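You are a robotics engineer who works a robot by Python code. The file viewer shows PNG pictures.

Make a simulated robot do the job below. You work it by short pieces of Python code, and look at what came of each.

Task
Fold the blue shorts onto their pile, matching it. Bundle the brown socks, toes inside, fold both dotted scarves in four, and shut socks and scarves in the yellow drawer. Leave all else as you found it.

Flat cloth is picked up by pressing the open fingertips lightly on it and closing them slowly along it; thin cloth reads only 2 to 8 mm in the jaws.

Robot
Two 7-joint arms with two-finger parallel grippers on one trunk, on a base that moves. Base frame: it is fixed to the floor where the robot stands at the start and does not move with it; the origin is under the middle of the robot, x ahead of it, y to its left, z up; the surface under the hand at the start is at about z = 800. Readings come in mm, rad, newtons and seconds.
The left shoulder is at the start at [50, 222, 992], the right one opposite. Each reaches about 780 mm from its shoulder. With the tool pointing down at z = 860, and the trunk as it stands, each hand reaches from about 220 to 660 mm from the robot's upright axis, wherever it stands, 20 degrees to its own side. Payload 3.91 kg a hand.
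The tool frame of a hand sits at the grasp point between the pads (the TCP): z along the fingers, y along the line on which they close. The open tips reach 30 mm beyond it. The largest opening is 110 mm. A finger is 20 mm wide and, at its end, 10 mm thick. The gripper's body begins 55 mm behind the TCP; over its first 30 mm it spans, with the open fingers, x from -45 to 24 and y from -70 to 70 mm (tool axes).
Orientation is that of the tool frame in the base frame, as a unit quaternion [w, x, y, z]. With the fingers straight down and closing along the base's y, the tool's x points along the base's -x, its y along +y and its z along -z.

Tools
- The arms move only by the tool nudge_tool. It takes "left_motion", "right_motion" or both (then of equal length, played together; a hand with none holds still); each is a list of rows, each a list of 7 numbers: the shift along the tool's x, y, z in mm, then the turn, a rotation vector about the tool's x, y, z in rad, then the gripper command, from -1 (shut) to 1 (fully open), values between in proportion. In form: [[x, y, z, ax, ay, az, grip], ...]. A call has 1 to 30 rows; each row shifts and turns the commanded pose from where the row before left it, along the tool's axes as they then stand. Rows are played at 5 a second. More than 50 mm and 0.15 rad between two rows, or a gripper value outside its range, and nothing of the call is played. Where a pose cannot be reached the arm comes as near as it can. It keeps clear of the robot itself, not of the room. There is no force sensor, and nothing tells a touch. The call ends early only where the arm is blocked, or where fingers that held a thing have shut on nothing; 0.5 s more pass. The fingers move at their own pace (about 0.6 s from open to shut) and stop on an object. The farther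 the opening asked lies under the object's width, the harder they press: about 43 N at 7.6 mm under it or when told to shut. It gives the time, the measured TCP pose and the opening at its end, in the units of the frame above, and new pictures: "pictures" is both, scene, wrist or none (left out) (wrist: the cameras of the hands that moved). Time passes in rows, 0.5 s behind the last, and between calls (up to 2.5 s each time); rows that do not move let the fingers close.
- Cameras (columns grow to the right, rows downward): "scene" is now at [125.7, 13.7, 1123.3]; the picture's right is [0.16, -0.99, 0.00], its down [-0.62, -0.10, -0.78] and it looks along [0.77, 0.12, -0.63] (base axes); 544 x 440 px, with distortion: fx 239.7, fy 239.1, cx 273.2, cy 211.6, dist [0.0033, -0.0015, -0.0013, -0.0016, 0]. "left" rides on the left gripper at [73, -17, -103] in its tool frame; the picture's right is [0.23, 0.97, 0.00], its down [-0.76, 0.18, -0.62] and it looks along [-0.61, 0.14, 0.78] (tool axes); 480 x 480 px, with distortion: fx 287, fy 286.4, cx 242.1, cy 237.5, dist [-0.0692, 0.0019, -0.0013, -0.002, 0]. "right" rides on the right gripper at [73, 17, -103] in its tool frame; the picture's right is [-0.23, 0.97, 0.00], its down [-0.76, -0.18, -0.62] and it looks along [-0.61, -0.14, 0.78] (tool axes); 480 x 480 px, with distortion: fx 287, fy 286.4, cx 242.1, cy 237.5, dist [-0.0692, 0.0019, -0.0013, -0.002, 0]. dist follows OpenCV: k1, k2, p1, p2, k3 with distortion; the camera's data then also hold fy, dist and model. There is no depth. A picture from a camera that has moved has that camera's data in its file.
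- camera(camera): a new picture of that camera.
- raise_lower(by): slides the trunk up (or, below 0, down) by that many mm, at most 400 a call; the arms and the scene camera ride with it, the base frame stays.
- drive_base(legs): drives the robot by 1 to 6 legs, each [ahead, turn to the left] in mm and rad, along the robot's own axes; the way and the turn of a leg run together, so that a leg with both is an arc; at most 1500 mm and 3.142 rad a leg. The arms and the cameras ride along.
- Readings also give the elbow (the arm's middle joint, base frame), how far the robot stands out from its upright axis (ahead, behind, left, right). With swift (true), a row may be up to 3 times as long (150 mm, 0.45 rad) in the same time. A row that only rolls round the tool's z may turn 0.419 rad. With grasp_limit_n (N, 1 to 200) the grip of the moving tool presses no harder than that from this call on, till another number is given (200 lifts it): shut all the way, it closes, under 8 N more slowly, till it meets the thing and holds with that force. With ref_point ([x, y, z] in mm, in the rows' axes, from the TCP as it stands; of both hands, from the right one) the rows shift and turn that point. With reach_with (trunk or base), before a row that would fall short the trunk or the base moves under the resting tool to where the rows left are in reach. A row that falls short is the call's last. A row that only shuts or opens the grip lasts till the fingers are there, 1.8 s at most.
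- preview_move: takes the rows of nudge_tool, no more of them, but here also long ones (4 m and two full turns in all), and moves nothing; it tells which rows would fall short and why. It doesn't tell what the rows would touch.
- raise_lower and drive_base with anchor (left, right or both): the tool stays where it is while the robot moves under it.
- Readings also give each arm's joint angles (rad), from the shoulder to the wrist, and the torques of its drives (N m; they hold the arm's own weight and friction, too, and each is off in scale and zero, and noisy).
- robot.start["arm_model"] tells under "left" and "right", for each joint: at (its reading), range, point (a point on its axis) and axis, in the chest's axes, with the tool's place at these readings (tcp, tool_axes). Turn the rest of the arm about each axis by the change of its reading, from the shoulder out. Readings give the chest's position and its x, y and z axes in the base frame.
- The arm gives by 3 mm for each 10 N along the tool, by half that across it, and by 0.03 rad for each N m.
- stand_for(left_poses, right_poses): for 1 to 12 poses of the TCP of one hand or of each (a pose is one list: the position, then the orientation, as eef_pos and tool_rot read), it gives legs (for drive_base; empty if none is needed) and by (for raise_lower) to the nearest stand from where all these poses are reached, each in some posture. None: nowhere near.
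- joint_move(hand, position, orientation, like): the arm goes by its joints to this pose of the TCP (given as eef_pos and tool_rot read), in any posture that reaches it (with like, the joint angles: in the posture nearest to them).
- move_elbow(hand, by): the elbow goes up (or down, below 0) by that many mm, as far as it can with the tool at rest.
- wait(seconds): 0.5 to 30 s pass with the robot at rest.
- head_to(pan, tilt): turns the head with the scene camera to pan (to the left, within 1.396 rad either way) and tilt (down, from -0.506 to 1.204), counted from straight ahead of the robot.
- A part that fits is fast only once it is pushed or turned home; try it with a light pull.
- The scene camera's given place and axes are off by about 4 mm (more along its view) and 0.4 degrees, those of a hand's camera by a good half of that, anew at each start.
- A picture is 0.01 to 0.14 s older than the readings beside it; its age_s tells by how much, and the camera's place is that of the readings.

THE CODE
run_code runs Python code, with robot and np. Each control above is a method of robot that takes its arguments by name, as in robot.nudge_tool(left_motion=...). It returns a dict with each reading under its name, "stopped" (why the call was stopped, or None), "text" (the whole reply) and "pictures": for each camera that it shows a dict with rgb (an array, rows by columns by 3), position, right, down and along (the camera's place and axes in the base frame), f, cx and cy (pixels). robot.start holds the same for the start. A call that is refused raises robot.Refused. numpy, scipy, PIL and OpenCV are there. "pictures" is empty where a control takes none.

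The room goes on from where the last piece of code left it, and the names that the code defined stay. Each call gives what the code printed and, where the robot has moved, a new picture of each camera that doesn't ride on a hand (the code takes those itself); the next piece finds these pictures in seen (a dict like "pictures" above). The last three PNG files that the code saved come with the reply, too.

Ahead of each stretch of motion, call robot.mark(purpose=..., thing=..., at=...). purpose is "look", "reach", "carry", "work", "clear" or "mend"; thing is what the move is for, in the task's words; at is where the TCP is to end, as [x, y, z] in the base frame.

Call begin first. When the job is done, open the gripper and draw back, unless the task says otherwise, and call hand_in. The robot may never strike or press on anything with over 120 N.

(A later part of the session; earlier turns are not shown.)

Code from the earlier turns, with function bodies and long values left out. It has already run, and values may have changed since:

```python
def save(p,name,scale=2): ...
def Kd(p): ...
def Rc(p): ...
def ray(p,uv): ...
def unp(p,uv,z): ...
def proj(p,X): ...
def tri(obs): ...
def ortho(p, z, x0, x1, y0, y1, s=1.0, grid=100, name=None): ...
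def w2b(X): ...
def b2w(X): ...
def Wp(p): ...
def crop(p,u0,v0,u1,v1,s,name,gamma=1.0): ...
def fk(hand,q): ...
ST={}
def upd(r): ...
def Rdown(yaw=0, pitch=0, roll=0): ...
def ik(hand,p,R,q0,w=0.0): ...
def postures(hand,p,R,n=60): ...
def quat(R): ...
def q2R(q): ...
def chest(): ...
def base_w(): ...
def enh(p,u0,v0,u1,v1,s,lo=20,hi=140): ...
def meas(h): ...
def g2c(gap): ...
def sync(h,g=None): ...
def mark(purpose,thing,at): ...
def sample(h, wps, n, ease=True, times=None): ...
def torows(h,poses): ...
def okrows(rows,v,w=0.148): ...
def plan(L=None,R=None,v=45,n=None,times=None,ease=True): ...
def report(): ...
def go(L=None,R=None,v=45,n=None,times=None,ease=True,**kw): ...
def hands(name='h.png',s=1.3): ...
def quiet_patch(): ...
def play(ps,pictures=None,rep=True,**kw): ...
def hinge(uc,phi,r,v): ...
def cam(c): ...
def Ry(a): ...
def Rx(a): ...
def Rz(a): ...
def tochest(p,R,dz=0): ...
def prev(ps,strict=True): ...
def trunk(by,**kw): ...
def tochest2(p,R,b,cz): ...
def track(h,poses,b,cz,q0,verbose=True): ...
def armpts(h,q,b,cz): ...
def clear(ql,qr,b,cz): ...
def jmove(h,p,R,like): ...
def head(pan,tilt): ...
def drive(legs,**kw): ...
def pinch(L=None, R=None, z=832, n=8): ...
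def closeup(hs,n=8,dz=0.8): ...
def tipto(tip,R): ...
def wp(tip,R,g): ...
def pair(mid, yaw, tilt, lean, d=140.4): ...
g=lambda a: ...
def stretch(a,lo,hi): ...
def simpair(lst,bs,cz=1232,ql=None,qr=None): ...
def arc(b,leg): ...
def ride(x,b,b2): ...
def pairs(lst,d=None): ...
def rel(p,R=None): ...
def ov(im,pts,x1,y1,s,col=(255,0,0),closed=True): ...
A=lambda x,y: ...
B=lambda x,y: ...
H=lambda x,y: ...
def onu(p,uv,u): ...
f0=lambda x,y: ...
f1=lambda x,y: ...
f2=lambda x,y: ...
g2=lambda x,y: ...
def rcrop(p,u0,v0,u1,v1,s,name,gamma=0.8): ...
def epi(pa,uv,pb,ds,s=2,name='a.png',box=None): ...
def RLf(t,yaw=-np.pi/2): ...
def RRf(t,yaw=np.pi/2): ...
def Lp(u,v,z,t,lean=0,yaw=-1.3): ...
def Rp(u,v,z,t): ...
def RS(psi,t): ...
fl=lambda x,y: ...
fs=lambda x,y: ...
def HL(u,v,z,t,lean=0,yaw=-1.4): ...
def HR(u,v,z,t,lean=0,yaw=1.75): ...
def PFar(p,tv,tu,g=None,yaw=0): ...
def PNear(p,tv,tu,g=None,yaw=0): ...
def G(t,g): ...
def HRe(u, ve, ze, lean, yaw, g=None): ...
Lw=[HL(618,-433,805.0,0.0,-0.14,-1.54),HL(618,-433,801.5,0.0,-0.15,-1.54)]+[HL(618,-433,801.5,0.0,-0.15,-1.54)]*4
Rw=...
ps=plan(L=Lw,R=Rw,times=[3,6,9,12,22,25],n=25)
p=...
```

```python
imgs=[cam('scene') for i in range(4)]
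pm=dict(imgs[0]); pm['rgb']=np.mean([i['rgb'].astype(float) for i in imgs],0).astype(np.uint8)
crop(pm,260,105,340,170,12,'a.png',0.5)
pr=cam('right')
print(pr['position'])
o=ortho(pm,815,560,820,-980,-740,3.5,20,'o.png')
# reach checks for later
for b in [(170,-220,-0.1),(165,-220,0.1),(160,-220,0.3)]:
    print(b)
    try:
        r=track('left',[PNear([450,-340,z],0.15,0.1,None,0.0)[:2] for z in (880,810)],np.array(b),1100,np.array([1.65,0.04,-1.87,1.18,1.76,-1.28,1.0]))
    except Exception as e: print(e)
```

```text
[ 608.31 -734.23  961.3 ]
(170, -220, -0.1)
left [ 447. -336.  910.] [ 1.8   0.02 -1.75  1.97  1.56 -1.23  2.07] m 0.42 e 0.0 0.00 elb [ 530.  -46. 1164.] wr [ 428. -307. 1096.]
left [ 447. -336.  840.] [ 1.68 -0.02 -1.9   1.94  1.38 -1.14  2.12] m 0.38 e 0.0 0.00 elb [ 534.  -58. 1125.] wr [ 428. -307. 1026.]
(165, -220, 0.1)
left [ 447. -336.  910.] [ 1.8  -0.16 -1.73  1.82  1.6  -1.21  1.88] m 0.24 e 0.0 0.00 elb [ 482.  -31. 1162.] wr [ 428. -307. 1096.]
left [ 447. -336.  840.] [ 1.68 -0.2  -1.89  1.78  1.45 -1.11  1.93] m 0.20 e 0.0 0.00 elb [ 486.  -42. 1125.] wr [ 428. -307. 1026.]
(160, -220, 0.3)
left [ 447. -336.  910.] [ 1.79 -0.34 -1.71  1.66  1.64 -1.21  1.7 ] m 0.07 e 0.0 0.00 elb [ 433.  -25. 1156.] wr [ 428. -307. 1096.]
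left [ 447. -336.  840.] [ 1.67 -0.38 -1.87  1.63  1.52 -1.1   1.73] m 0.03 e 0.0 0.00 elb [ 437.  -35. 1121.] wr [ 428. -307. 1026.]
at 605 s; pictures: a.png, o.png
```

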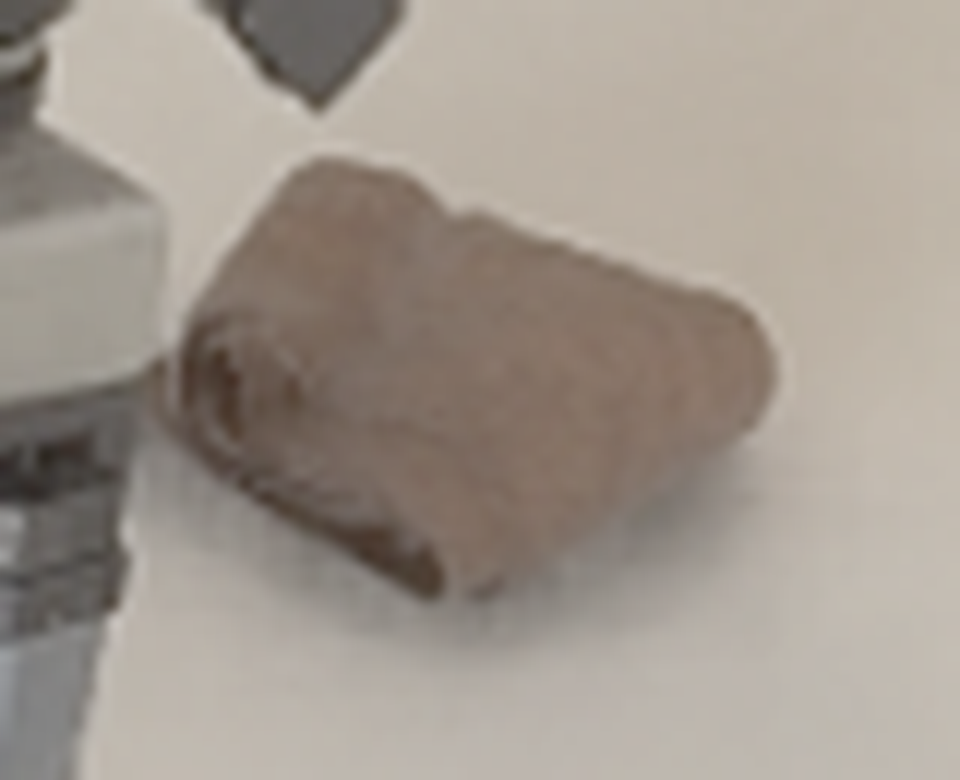

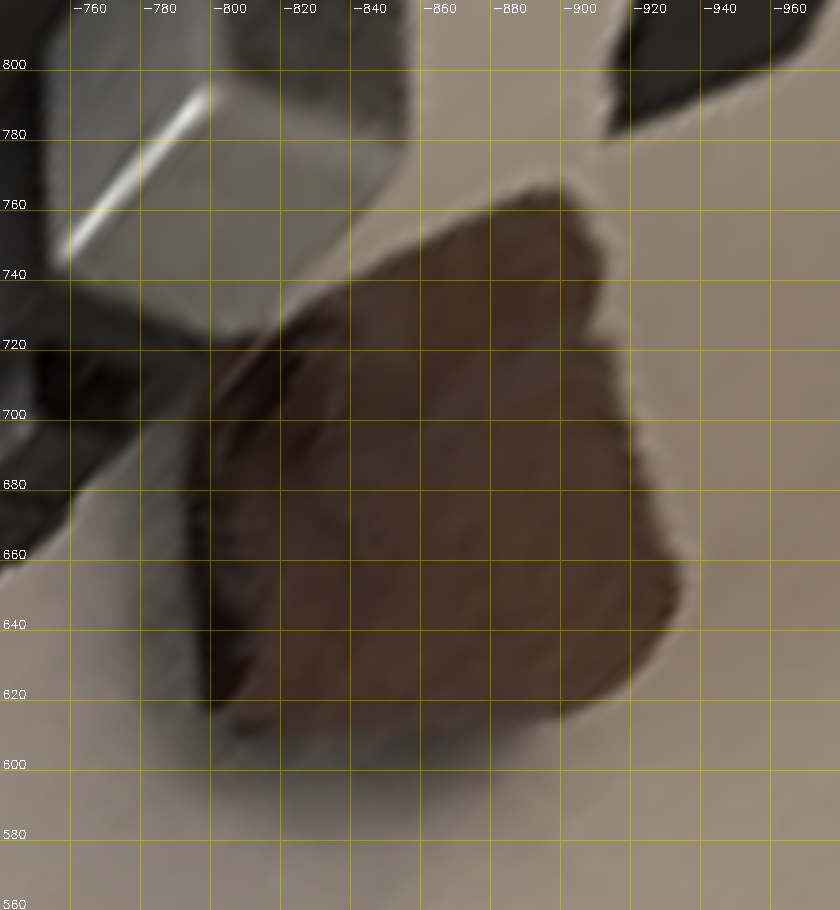

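```python
ql0=np.array([1.65,0.04,-1.87,1.18,1.76,-1.28,1.4]); qr0=np.array([1.4,0.3,-1.5,1.2,1.6,-1.4,-2.4])
print(pair([615,-412,800],0,0.1,0))
print([ (k,[ [round(x,2) for x in j['range']] for j in robot.start['arm_model'][k]['joints']]) for k in ('left',)] if 'joints' in robot.start['arm_model']['left'] else robot.start['arm_model']['left'].keys())
for b in [(172,-365,0.0),(170,-365,0.15),(168,-365,0.3),(160,-365,0.45)]:
    print(b)
    track('left',[PNear([548,-412,800],0,0.15,None,0.0)[:2]],np.array(b),1100,ql0)
    track('right',[PFar([688,-408,800],0,0.1,None,0.0)[:2]],np.array(b),1100,qr0)
```

```text
((array([ 544.8 , -415.  ,  829.85]), array([[-1. ,  0. ,  0. ],
       [ 0. ,  1. ,  0.1],
       [ 0. ,  0.1, -1. ]]), None), (array([ 685.2 , -415.  ,  829.85]), array([[ 1. , -0. ,  0. ],
       [-0. , -1. ,  0.1],
       [-0. , -0.1, -1. ]]), None))
dict_keys(['at', 'range', 'point', 'axis', 'slides', 'tcp', 'tool_axes'])
(172, -365, 0.0)
left [ 544. -412.  830.] [ 1.69  0.05 -1.96  1.75  1.46 -1.2   1.72] m 0.46 e 0.0 0.00 elb [ 519. -145. 1127.] wr [ 515. -412. 1018.]
right [ 685. -408.  830.] [ 1.42  0.27 -1.62  1.33  1.37 -1.4  -2.06] m 0.61 e 0.0 0.00 elb [ 511. -648. 1056.] wr [ 666. -408. 1019.]
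(170, -365, 0.15)
left [ 544. -412.  830.] [ 1.67 -0.11 -1.94  1.6   1.5  -1.19  1.59] m 0.29 e 0.0 0.00 elb [ 484. -145. 1122.] wr [ 515. -412. 1018.]
right [ 685. -408.  830.] [ 1.41  0.5  -1.6   1.51  1.34 -1.41 -1.97] m 0.59 e 0.0 0.00 elb [ 535. -662. 1056.] wr [ 666. -408. 1019.]
(168, -365, 0.3)
left [ 544. -412.  830.] [ 1.65 -0.27 -1.92  1.46  1.54 -1.19  1.45] m 0.13 e 0.0 0.00 elb [ 448. -149. 1116.] wr [ 515. -412. 1018.]
right [ 685. -408.  830.] [ 1.38  0.74 -1.58  1.67  1.32 -1.42 -1.89] m 0.59 e 0.0 0.00 elb [ 556. -672. 1057.] wr [ 666. -408. 1019.]
(160, -365, 0.45)
left [ 544. -412.  830.] [ 1.32 -0.38 -1.64  1.28  1.2  -1.48  1.24] m 0.02 e 0.3 0.01 elb [ 399. -146. 1033.] wr [ 514. -411. 1017.]
right [ 685. -408.  830.] [ 1.36  0.97 -1.56  1.79  1.32 -1.41 -1.85] m 0.60 e 0.0 0.00 elb [ 566. -675. 1061.] wr [ 666. -408. 1019.]
at 605 s; pictures: none, as the robot has not moved
```

```python
mark('reach','brown socks',[632,-850,915])
def RB(tip,yaw,t,g=None,lean=0):
    # closing across, camera on the near side, tilted forward along own yaw
    R=Rz(yaw)@PNear([0,0,0],lean,t)[1]
    return (np.array(tip,float)-30*R[:,2],R,g)
Lw=[HL(618,-430,840,0.0,-0.15,-1.5),G(HL(610,-340,915,0.05,-0.05,-0.9),70),G(RB([580,-270,930],-0.2,0.12),55)]
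Rw=[G(HR(624,-680,880,0.05,0.15,1.45),110),G(RB([632,-780,900],0.8,0.22),110),G(RB([640,-852,888],0.15,0.35),110)]
ps=plan(L=Lw,R=Rw,times=[3,8,14],n=14)
if prev(ps):
    play(ps)
    p=cam('scene'); pr=cam('right')
    crop(pr,0,0,480,330,2.4,'a.png',0.6)
    o=ortho(pr,820,570,780,-960,-740,4,20,'o.png')
```

```text
14 rows: every row is in reach
left [ 576.  -268.7  959.3] err [-0.5  0.6 -0.5] rot err 0.007 gap 54.9 q [ 2.17  1.17 -2.03  2.33  1.69 -1.45  1.32] elb [ 515.   22. 1167.]
right [ 630.3 -852.8  914.3] err [ 0.5  0.7 -1.9] rot err 0.006 gap 107.4 q [ 1.5   0.73 -1.46  1.15  1.54 -1.26 -0.14] elb [ 278. -849. 1084.]
base [ 172.65 -365.06   -0.4 ] chest z 1098.3 t 608.5
Traceback (most recent call last):
  File "code194", line 12, in <module>
    crop(pr,0,0,480,330,2.4,'a.png',0.6)
    ~~~~^^^^^^^^^^^^^^^^^^^^^^^^^^^^^^^^
  File "code7", line 13, in crop
    im=Image.fromarray(a); im=im.resize((im.width*s,im.height*s),Image.LANCZOS); im.save(name)
                              ~~~~~~~~~^^^^^^^^^^^^^^^^^^^^^^^^^^^^^^^^^^^^^^^^
TypeError: 'float' object cannot be interpreted as an integer
at 608 s; pictures: scene
```

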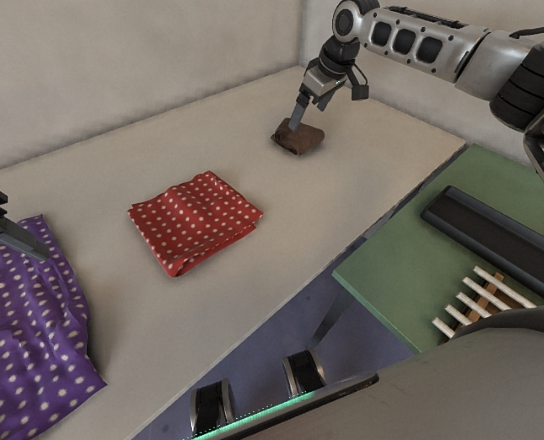

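```python
crop(pr,0,0,480,330,2,'a.png',0.6)
o=ortho(pr,820,570,780,-960,-740,4,20,'o.png')
o=ortho(p,803,450,800,-700,-340,2.4,50,'b.png')
```

```text
at 608 s; pictures: a.png, o.png, b.png
```

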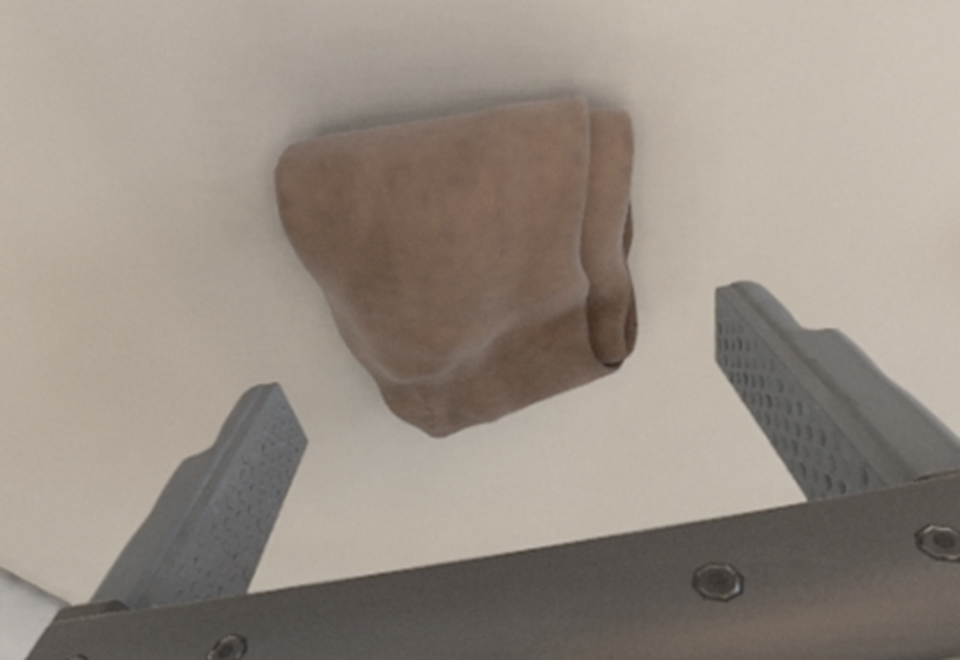

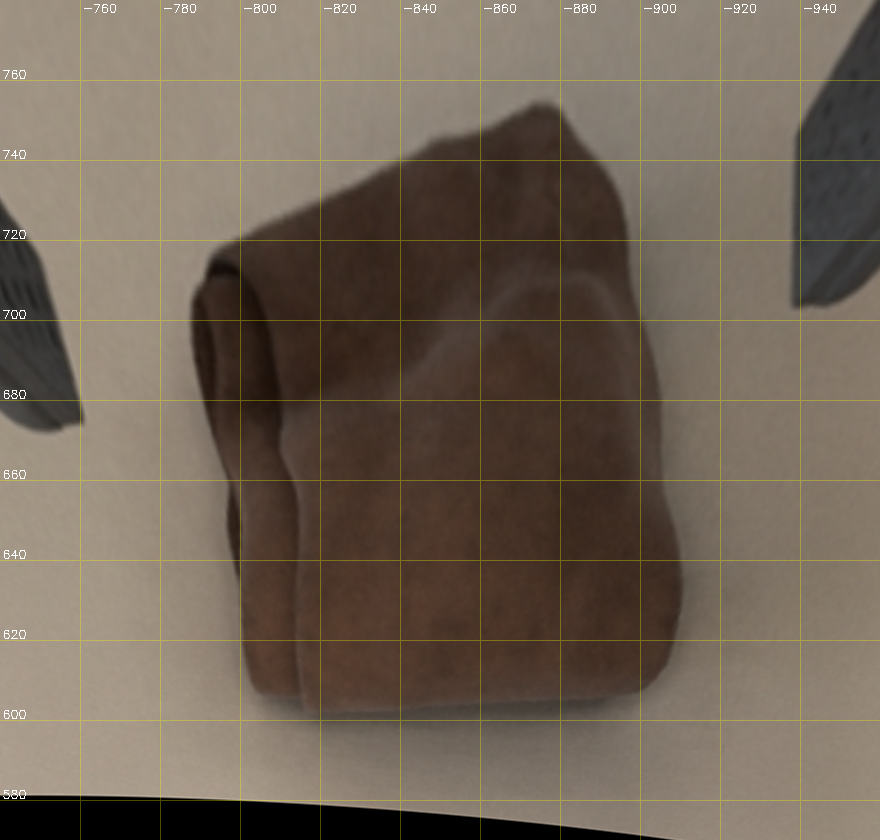

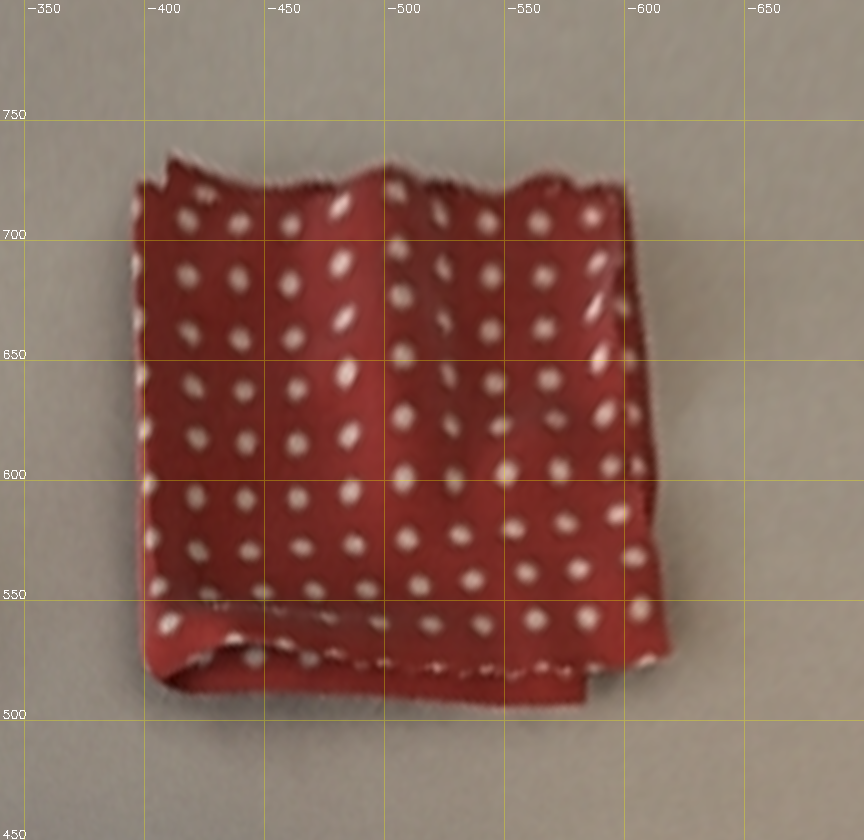

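```python
mark('reach','brown socks',[656,-850,835])
ps=plan(R=[RB([652,-850.5,850],0.15,0.35,110)],n=4)
pr1=pr
if prev(ps):
    play(ps)
    p=cam('scene'); pr=cam('right')
    crop(pr,0,0,480,330,2,'a.png',0.6)
    o=ortho(pr,830,570,780,-960,-740,4,20,'o.png')
    crop(p,260,95,340,170,12,'b.png',0.5)
    print(pr['position'],pr1['position'])
```

```text
4 rows: every row is in reach
left [ 576.1 -268.6  959. ] err [-0.4  0.7 -0.8] rot err 0.004 gap 54.9 q [ 2.17  1.17 -2.03  2.33  1.69 -1.45  1.32] elb [ 515.   22. 1167.]
right [ 642.9 -851.2  877.1] err [ 1.1  0.8 -1.1] rot err 0.007 gap 107.4 q [ 1.43  0.67 -1.46  1.07  1.52 -1.2  -0.17] elb [ 292. -839. 1067.]
base [ 172.65 -365.06   -0.4 ] chest z 1098.3 t 609.8
[ 538.36 -850.23  948.8 ] [ 525.74 -851.33  985.9 ]
at 610 s; pictures: scene, a.png, o.png, b.png
```

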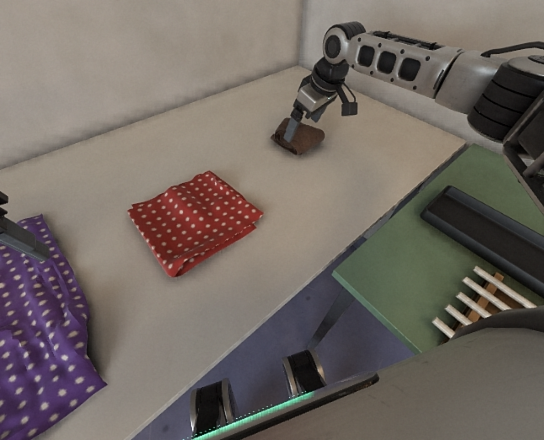

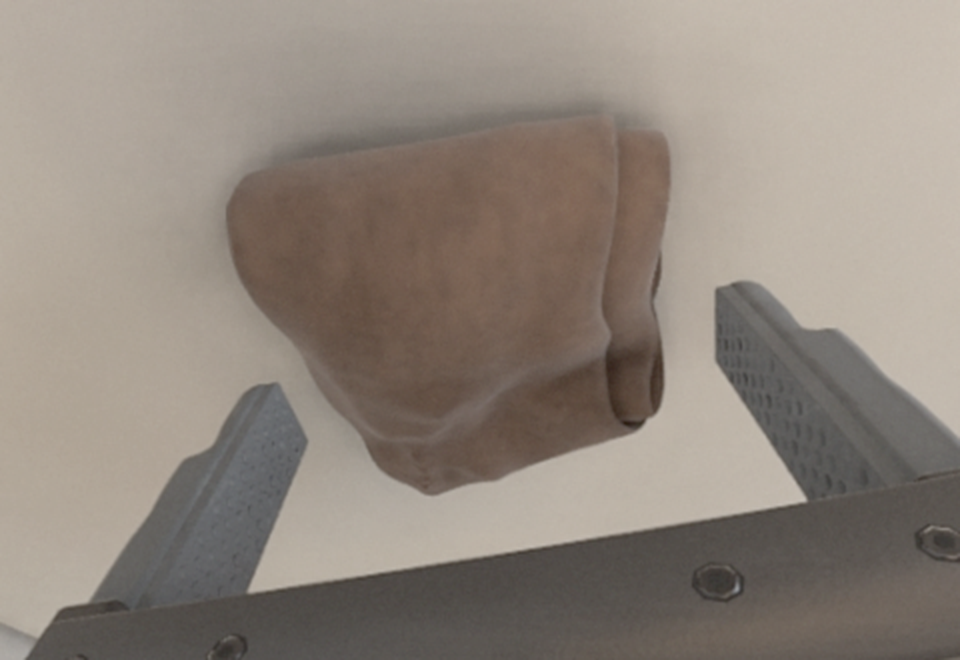

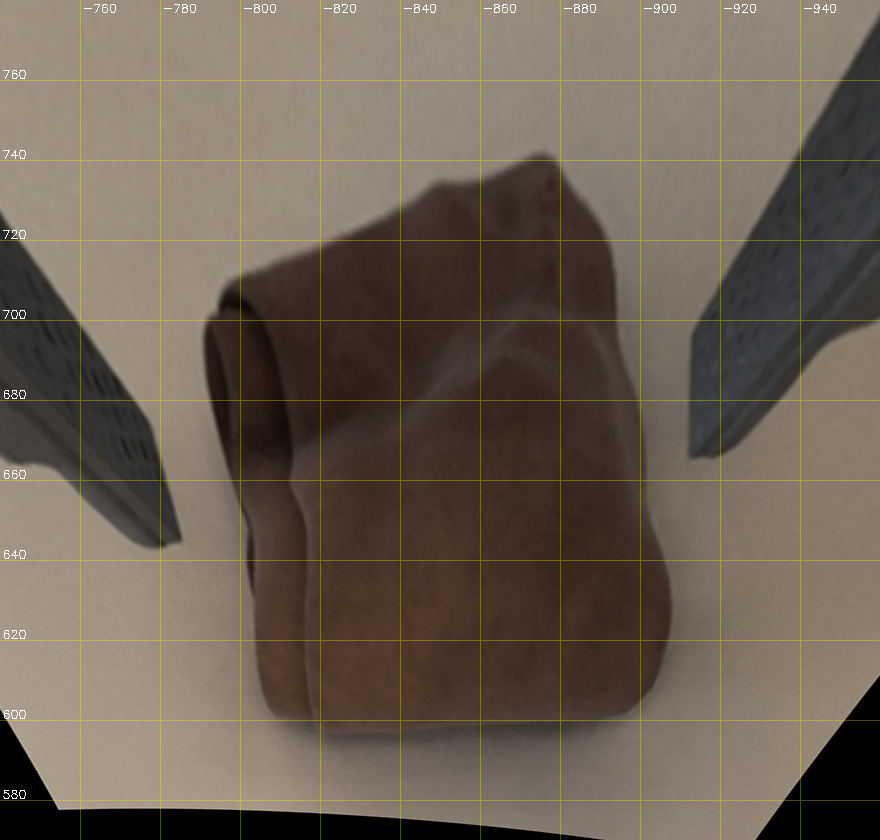

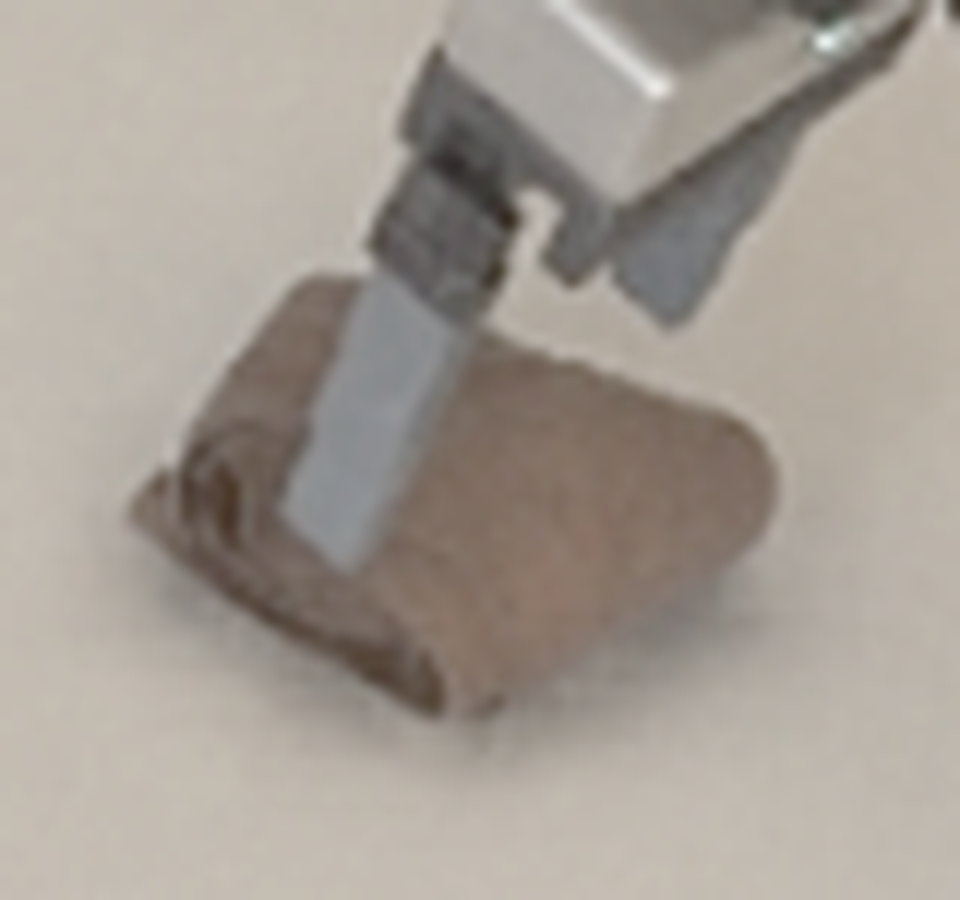

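```python
ps=plan(R=[RB([664,-851.3,806.5],0.15,0.35,110)],n=6)
if prev(ps):
    play(ps,rep=False)
    pa=cam('right')
    ps=plan(R=[RB([664,-851.3,806.5],0.15,0.35,76)],n=6)
    play(ps)
    p=cam('scene'); pr=cam('right')
    crop(pa,0,0,480,330,2,'c.png',0.6)
    crop(pr,0,0,480,330,2,'a.png',0.6)
    crop(p,260,95,340,170,12,'b.png',0.5)
```

```text
6 rows: every row is in reach
left [ 576.1 -268.6  959. ] err [-0.4  0.7 -0.8] rot err 0.004 gap 54.9 q [ 2.17  1.17 -2.03  2.33  1.69 -1.45  1.32] elb [ 515.   22. 1167.]
right [ 654.7 -852.4  833.8] err [ 0.8  0.4 -0.9] rot err 0.007 gap 74.9 q [ 1.36  0.6  -1.45  0.94  1.5  -1.12 -0.24] elb [ 306. -825. 1046.]
base [ 172.65 -365.06   -0.4 ] chest z 1098.3 t 618.2
at 618 s; pictures: scene, c.png, a.png, b.png
```

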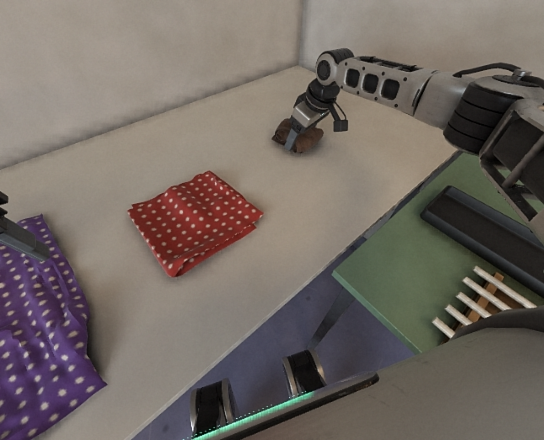

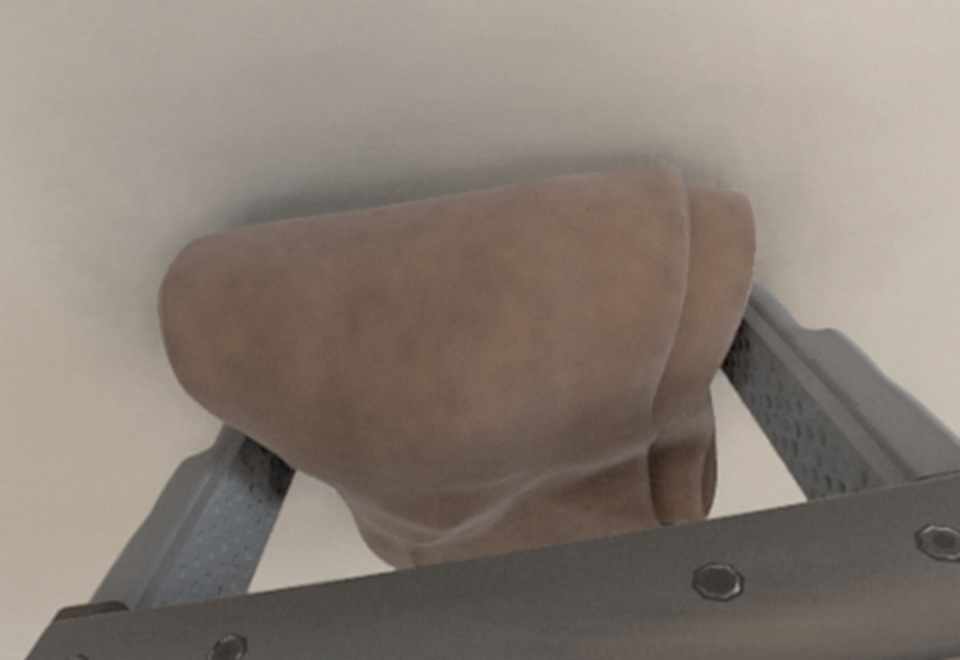

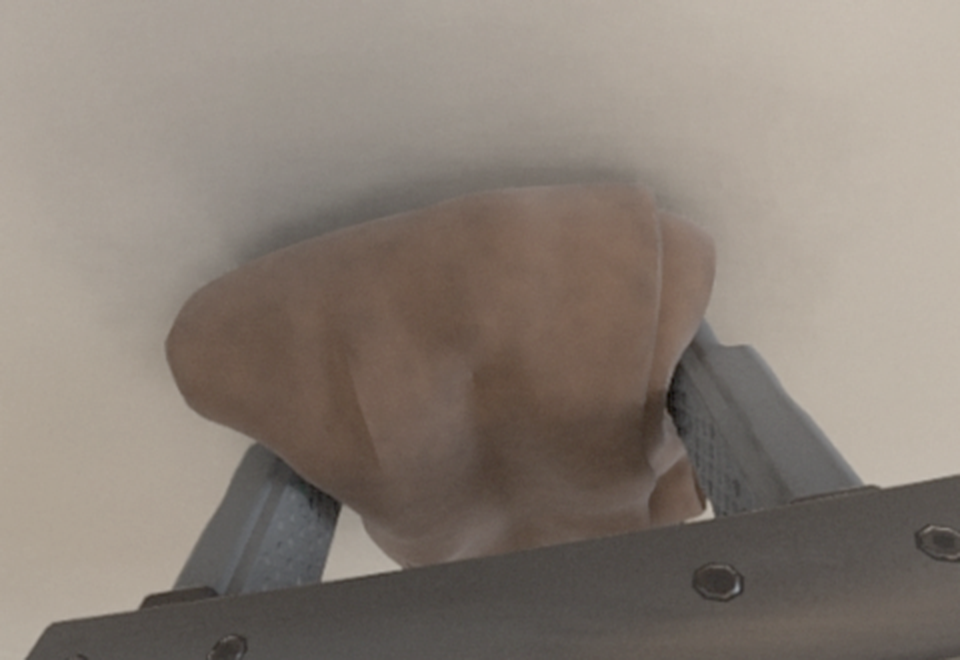

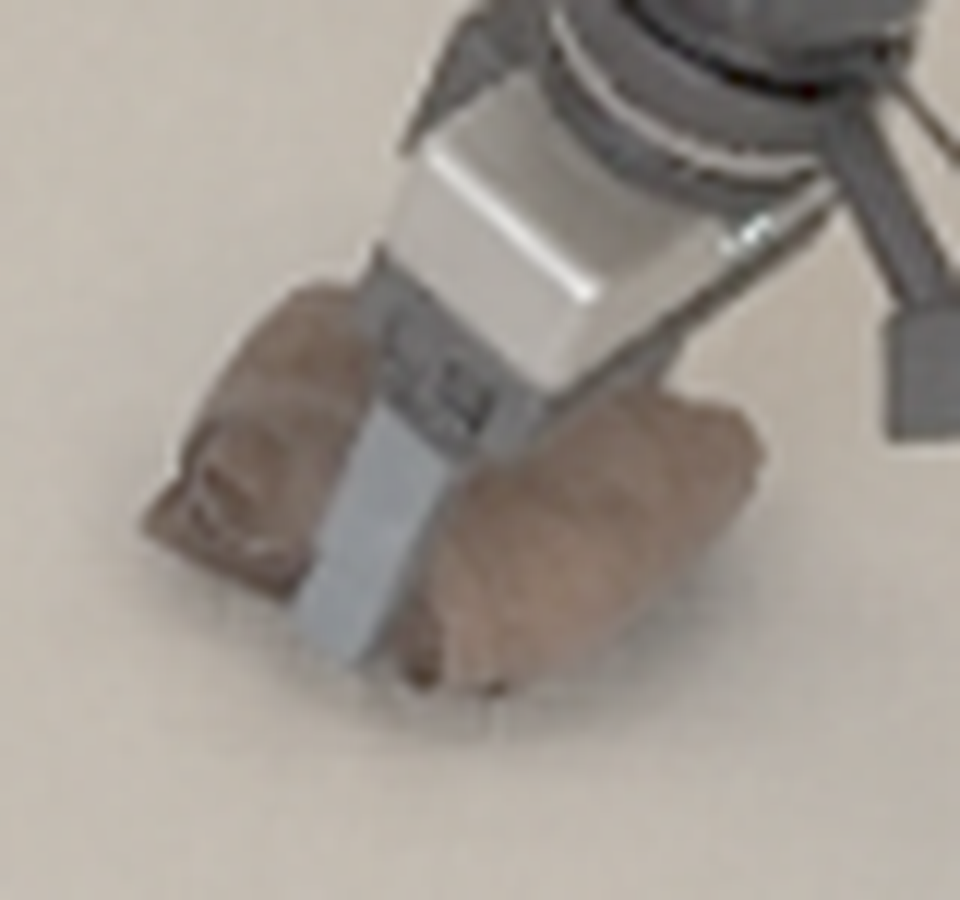

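```python
mark('carry','brown socks',[640,-830,900])
ps=plan(R=[RB([664,-851.3,806.5],0.15,0.35,62),RB([664,-851.3,806.5],0.15,0.35,62),RB([655,-842,865],0.15,0.33,62)],times=[3,4,11],n=11)
if prev(ps):
    play(ps)
    p=cam('scene'); pr=cam('right')
    crop(pr,0,0,480,330,2,'a.png',0.6)
    crop(p,255,80,345,170,10,'b.png',0.5)
```

```text
11 rows: every row is in reach
left [ 576.  -268.7  959.1] err [-0.5  0.6 -0.7] rot err 0.004 gap 54.9 q [ 2.17  1.17 -2.04  2.33  1.69 -1.45  1.32] elb [ 515.   22. 1167.]
right [ 646.4 -843.1  892.8] err [ 1.   0.4 -0.6] rot err 0.010 gap 62.3 q [ 1.47  0.64 -1.46  1.05  1.52 -1.25 -0.15] elb [ 299. -835. 1076.]
base [ 172.65 -365.06   -0.4 ] chest z 1099.3 t 622.1
at 622 s; pictures: scene, a.png, b.png
```

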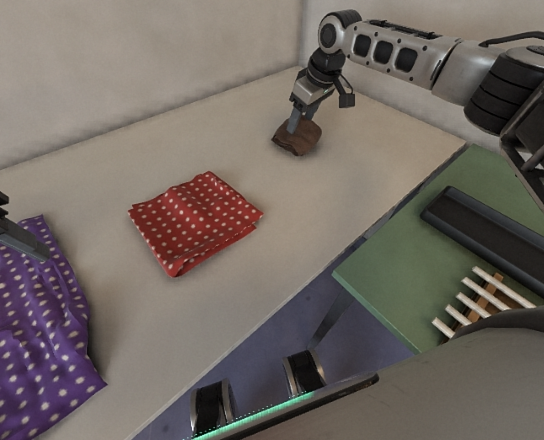

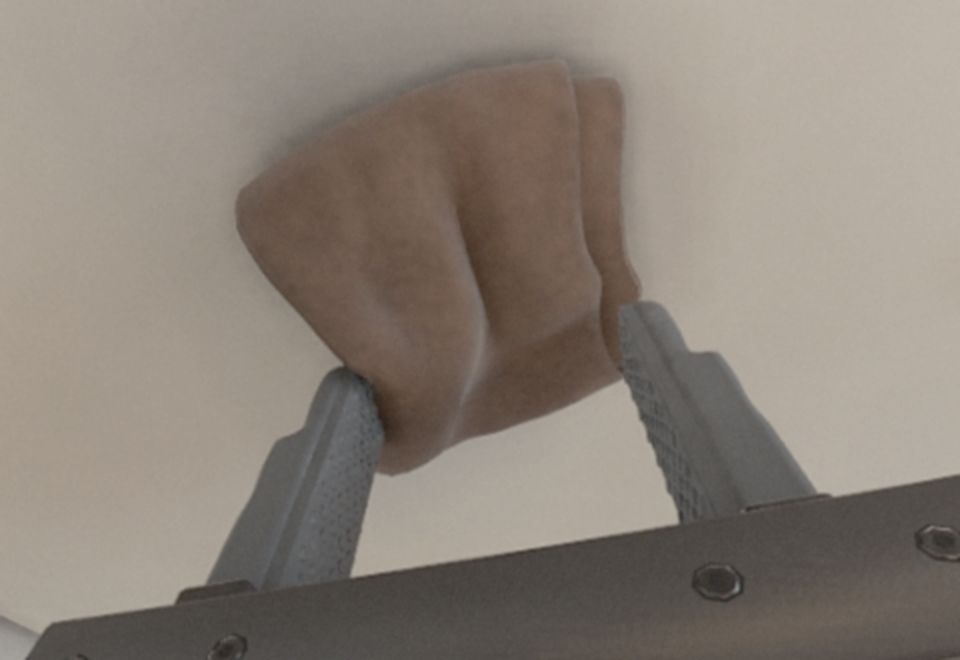

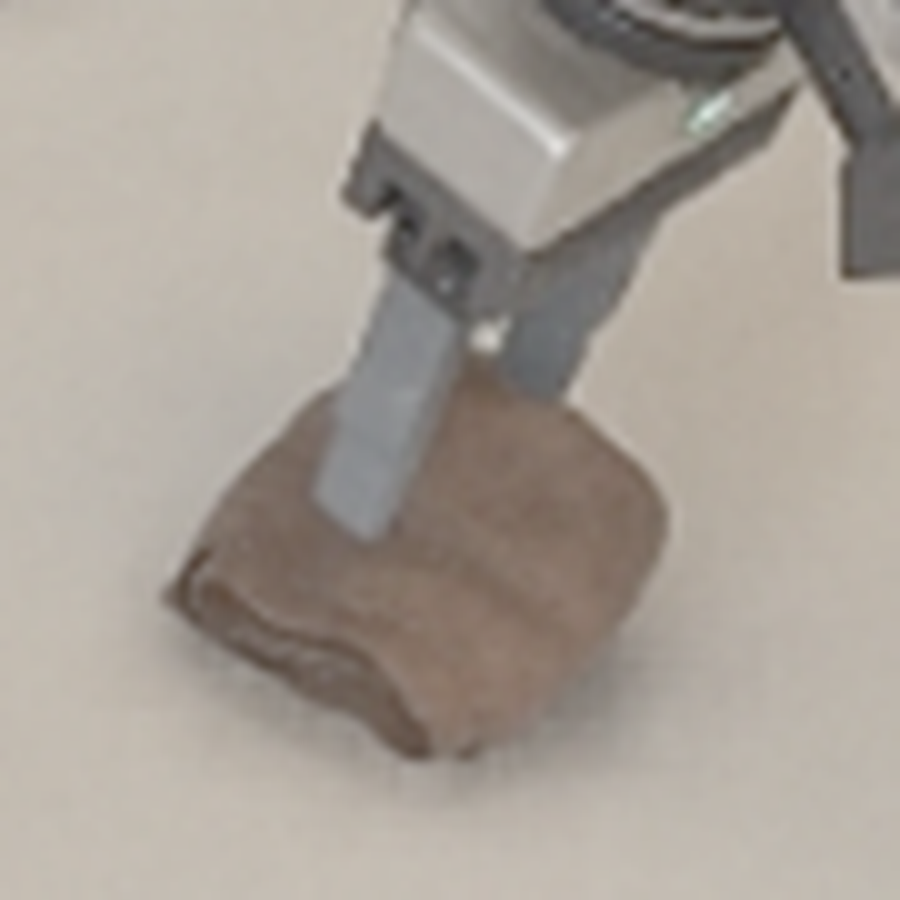

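```python
mark('mend','brown socks',[650,-848,890])
ps=plan(R=[RB([655,-846,865],0.15,0.3,110)],n=4)
if prev(ps):
    play(ps)
    p=cam('scene'); pr=cam('right')
    crop(pr,0,0,480,330,2,'a.png',0.6)
    o=ortho(pr,820,570,780,-960,-740,4,20,'o.png')
    crop(p,255,80,345,170,10,'b.png',0.5)
    print(pr['position'])
```

```text
4 rows: every row is in reach
left [ 576.  -268.7  959. ] err [-0.5  0.6 -0.8] rot err 0.004 gap 54.9 q [ 2.17  1.17 -2.04  2.33  1.69 -1.45  1.32] elb [ 515.   22. 1167.]
right [ 647.  -846.8  892.2] err [ 0.7  0.6 -1.5] rot err 0.006 gap 109.9 q [ 1.47  0.62 -1.47  1.01  1.53 -1.27 -0.17] elb [ 305. -831. 1077.]
base [ 172.65 -365.06   -0.4 ] chest z 1099.3 t 623.3
[ 545.97 -845.3   968.9 ]
at 624 s; pictures: scene, a.png, o.png, b.png
```

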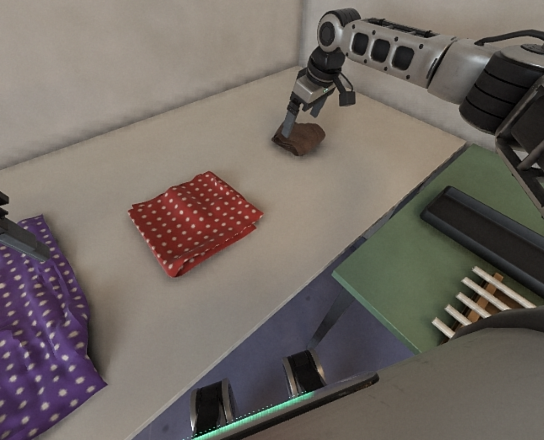

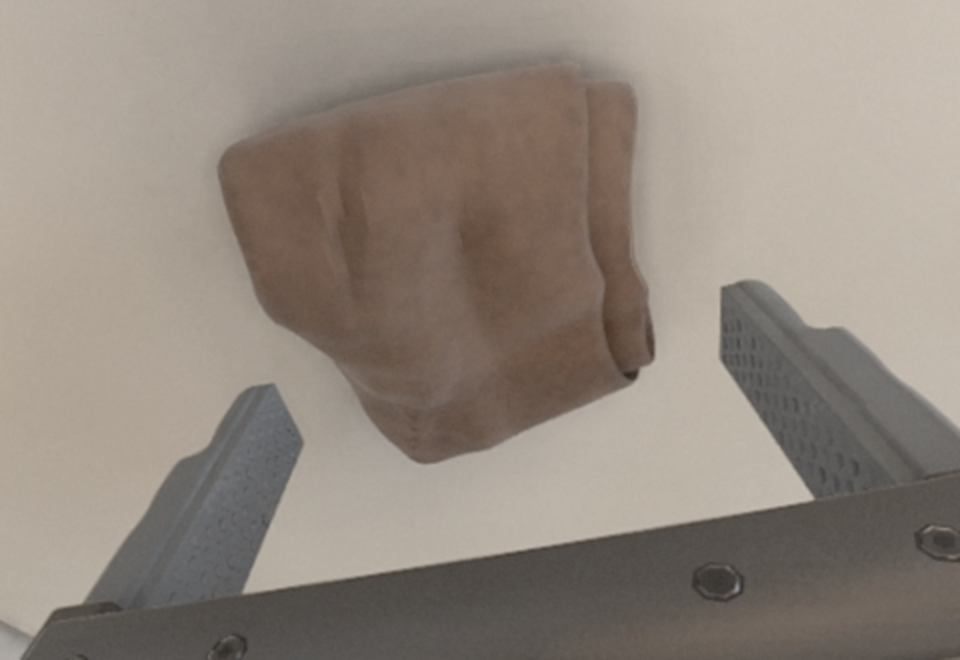

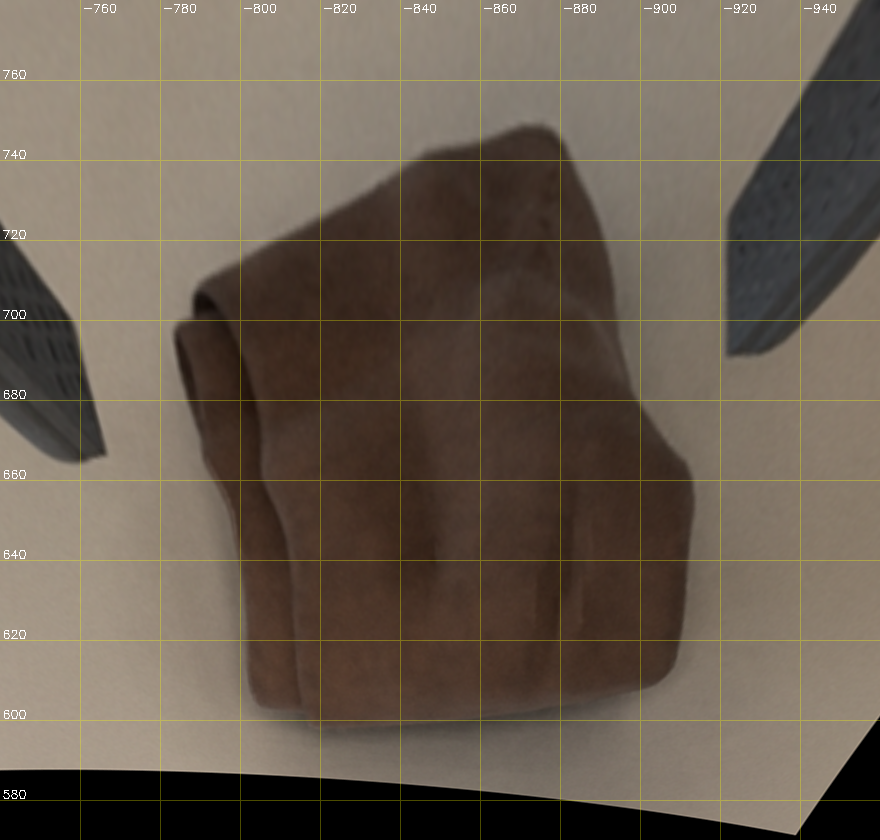

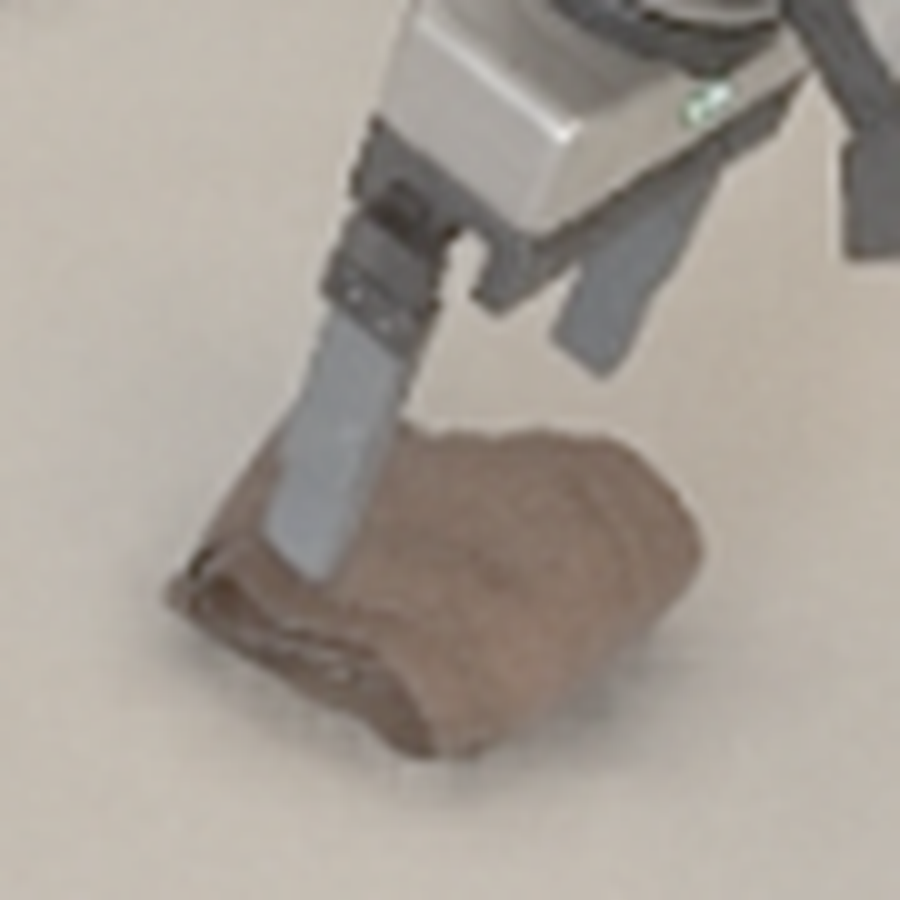

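```python
mark('reach','brown socks',[660,-849,832])
T=[669,-848,803.6]
ps=plan(R=[RB([662,-848.5,835],0.15,0.3,110),RB(T,0.15,0.3,110)],n=7)
if prev(ps):
    play(ps,rep=False)
    ps=plan(R=[RB(T,0.15,0.3,40),RB([669,-848,804.5],0.15,0.3,0),RB([669,-848,804.5],0.15,0.3,0)],times=[7,12,14],n=14,ease=False)
    play(ps)
    p=cam('scene'); pr=cam('right')
    crop(pr,0,0,480,330,2,'a.png',0.6)
    crop(p,255,80,345,170,10,'b.png',0.5)
```

```text
7 rows: every row is in reach
left [ 575.9 -268.5  959.1] err [-0.6  0.8 -0.7] rot err 0.006 gap 54.9 q [ 2.17  1.17 -2.04  2.33  1.69 -1.45  1.32] elb [ 515.   22. 1167.]
right [ 660.2 -849.4  832.9] err [-0.  -0.1 -0.3] rot err 0.006 gap 17.5 q [ 1.37  0.53 -1.45  0.84  1.5  -1.18 -0.26] elb [ 322. -813. 1048.]
base [ 172.65 -365.06   -0.4 ] chest z 1099.3 t 635.1
at 635 s; pictures: scene, a.png, b.png
```

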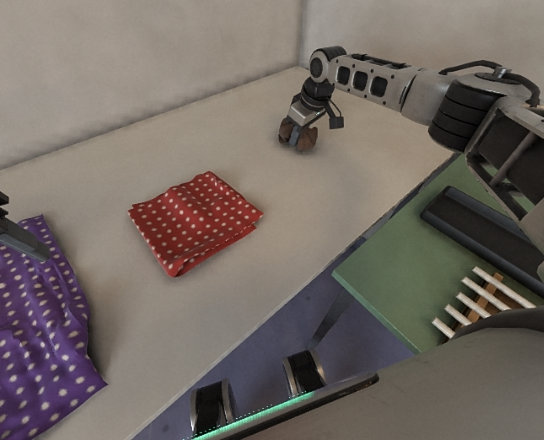

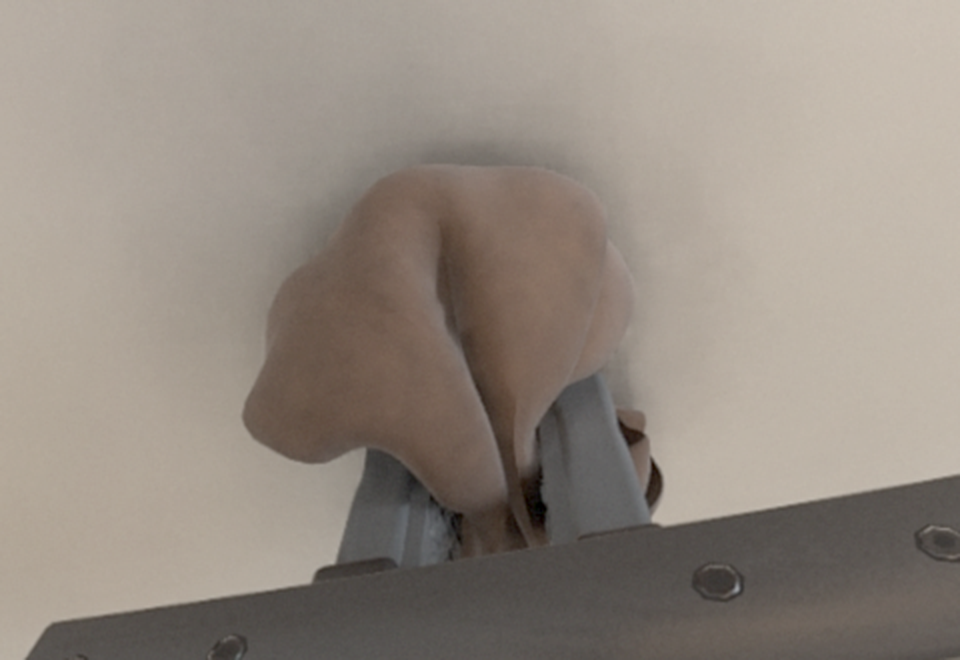

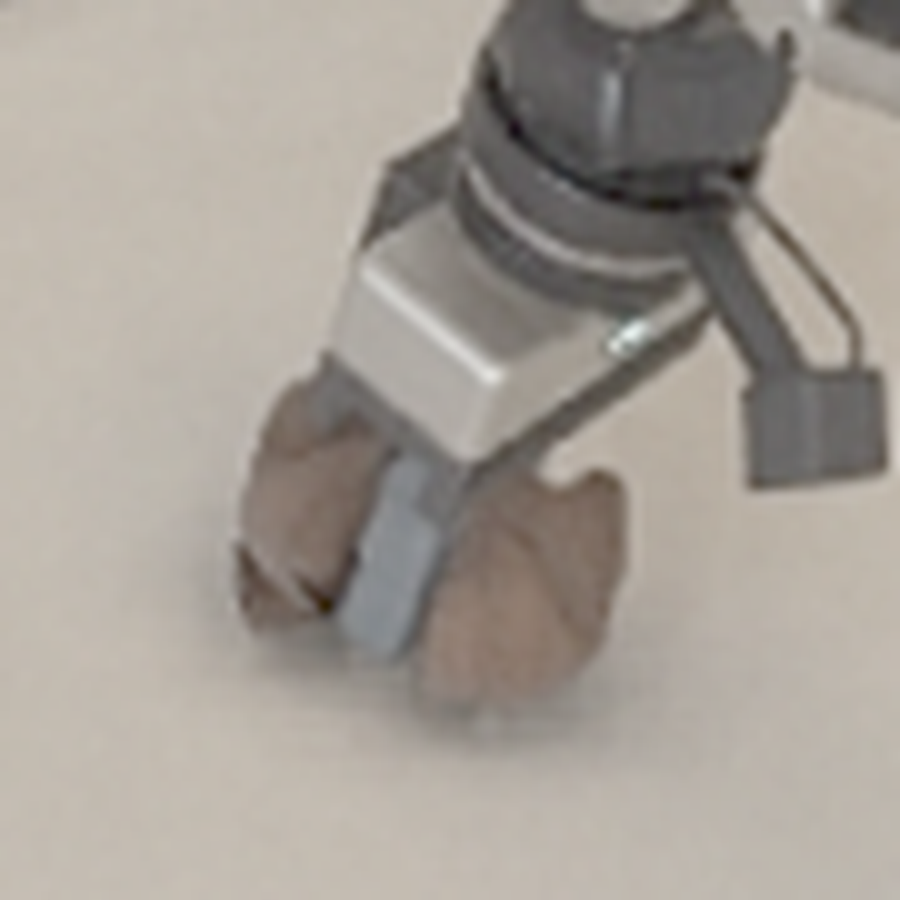

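```python
mark('carry','brown socks',[500,-690,990])
Rw=[RB([665,-846,850],0.15,0.3,0),RB([610,-800,925],0.0,0.25,0),RB([500,-690,960],-0.35,0.1,0)]
ps=plan(R=Rw,times=[5,9,15],n=15)
if prev(ps):
    play(ps)
    p=cam('scene'); pr=cam('right')
    crop(pr,0,0,480,330,2,'a.png',0.6)
    save(p,'s.png',2)
b=base_w(); print(b)
b1=arc(b,[-300,-1.15]); print(b1); b2=arc(b1,[-590,0]); print(b2)
print(ST.get('text','')[-900:] if isinstance(ST,dict) else type(ST))
```

```text
15 rows: every row is in reach
left [ 576.1 -268.6  959. ] err [-0.4  0.7 -0.8] rot err 0.004 gap 54.9 q [ 2.17  1.17 -2.03  2.33  1.69 -1.45  1.32] elb [ 515.   22. 1167.]
right [ 497.6 -688.5  989.1] err [ 0.4  0.5 -0.8] rot err 0.012 gap 16.8 q [ 1.72  0.8  -1.48  1.92  1.65 -1.67  1.06] elb [ 256. -858. 1133.]
base [ 172.65 -365.06   -0.4 ] chest z 1098.7 t 638.6
[ 172.65 -365.06   -0.4 ]
[np.float64(12.957192326198623), np.float64(-130.5295291793496), np.float64(-1.5479999999999998)]
[np.float64(-0.4914755949844505), np.float64(459.31717406747345), np.float64(-1.5479999999999998)]
at 639 s; pictures: scene, a.png, s.png
```

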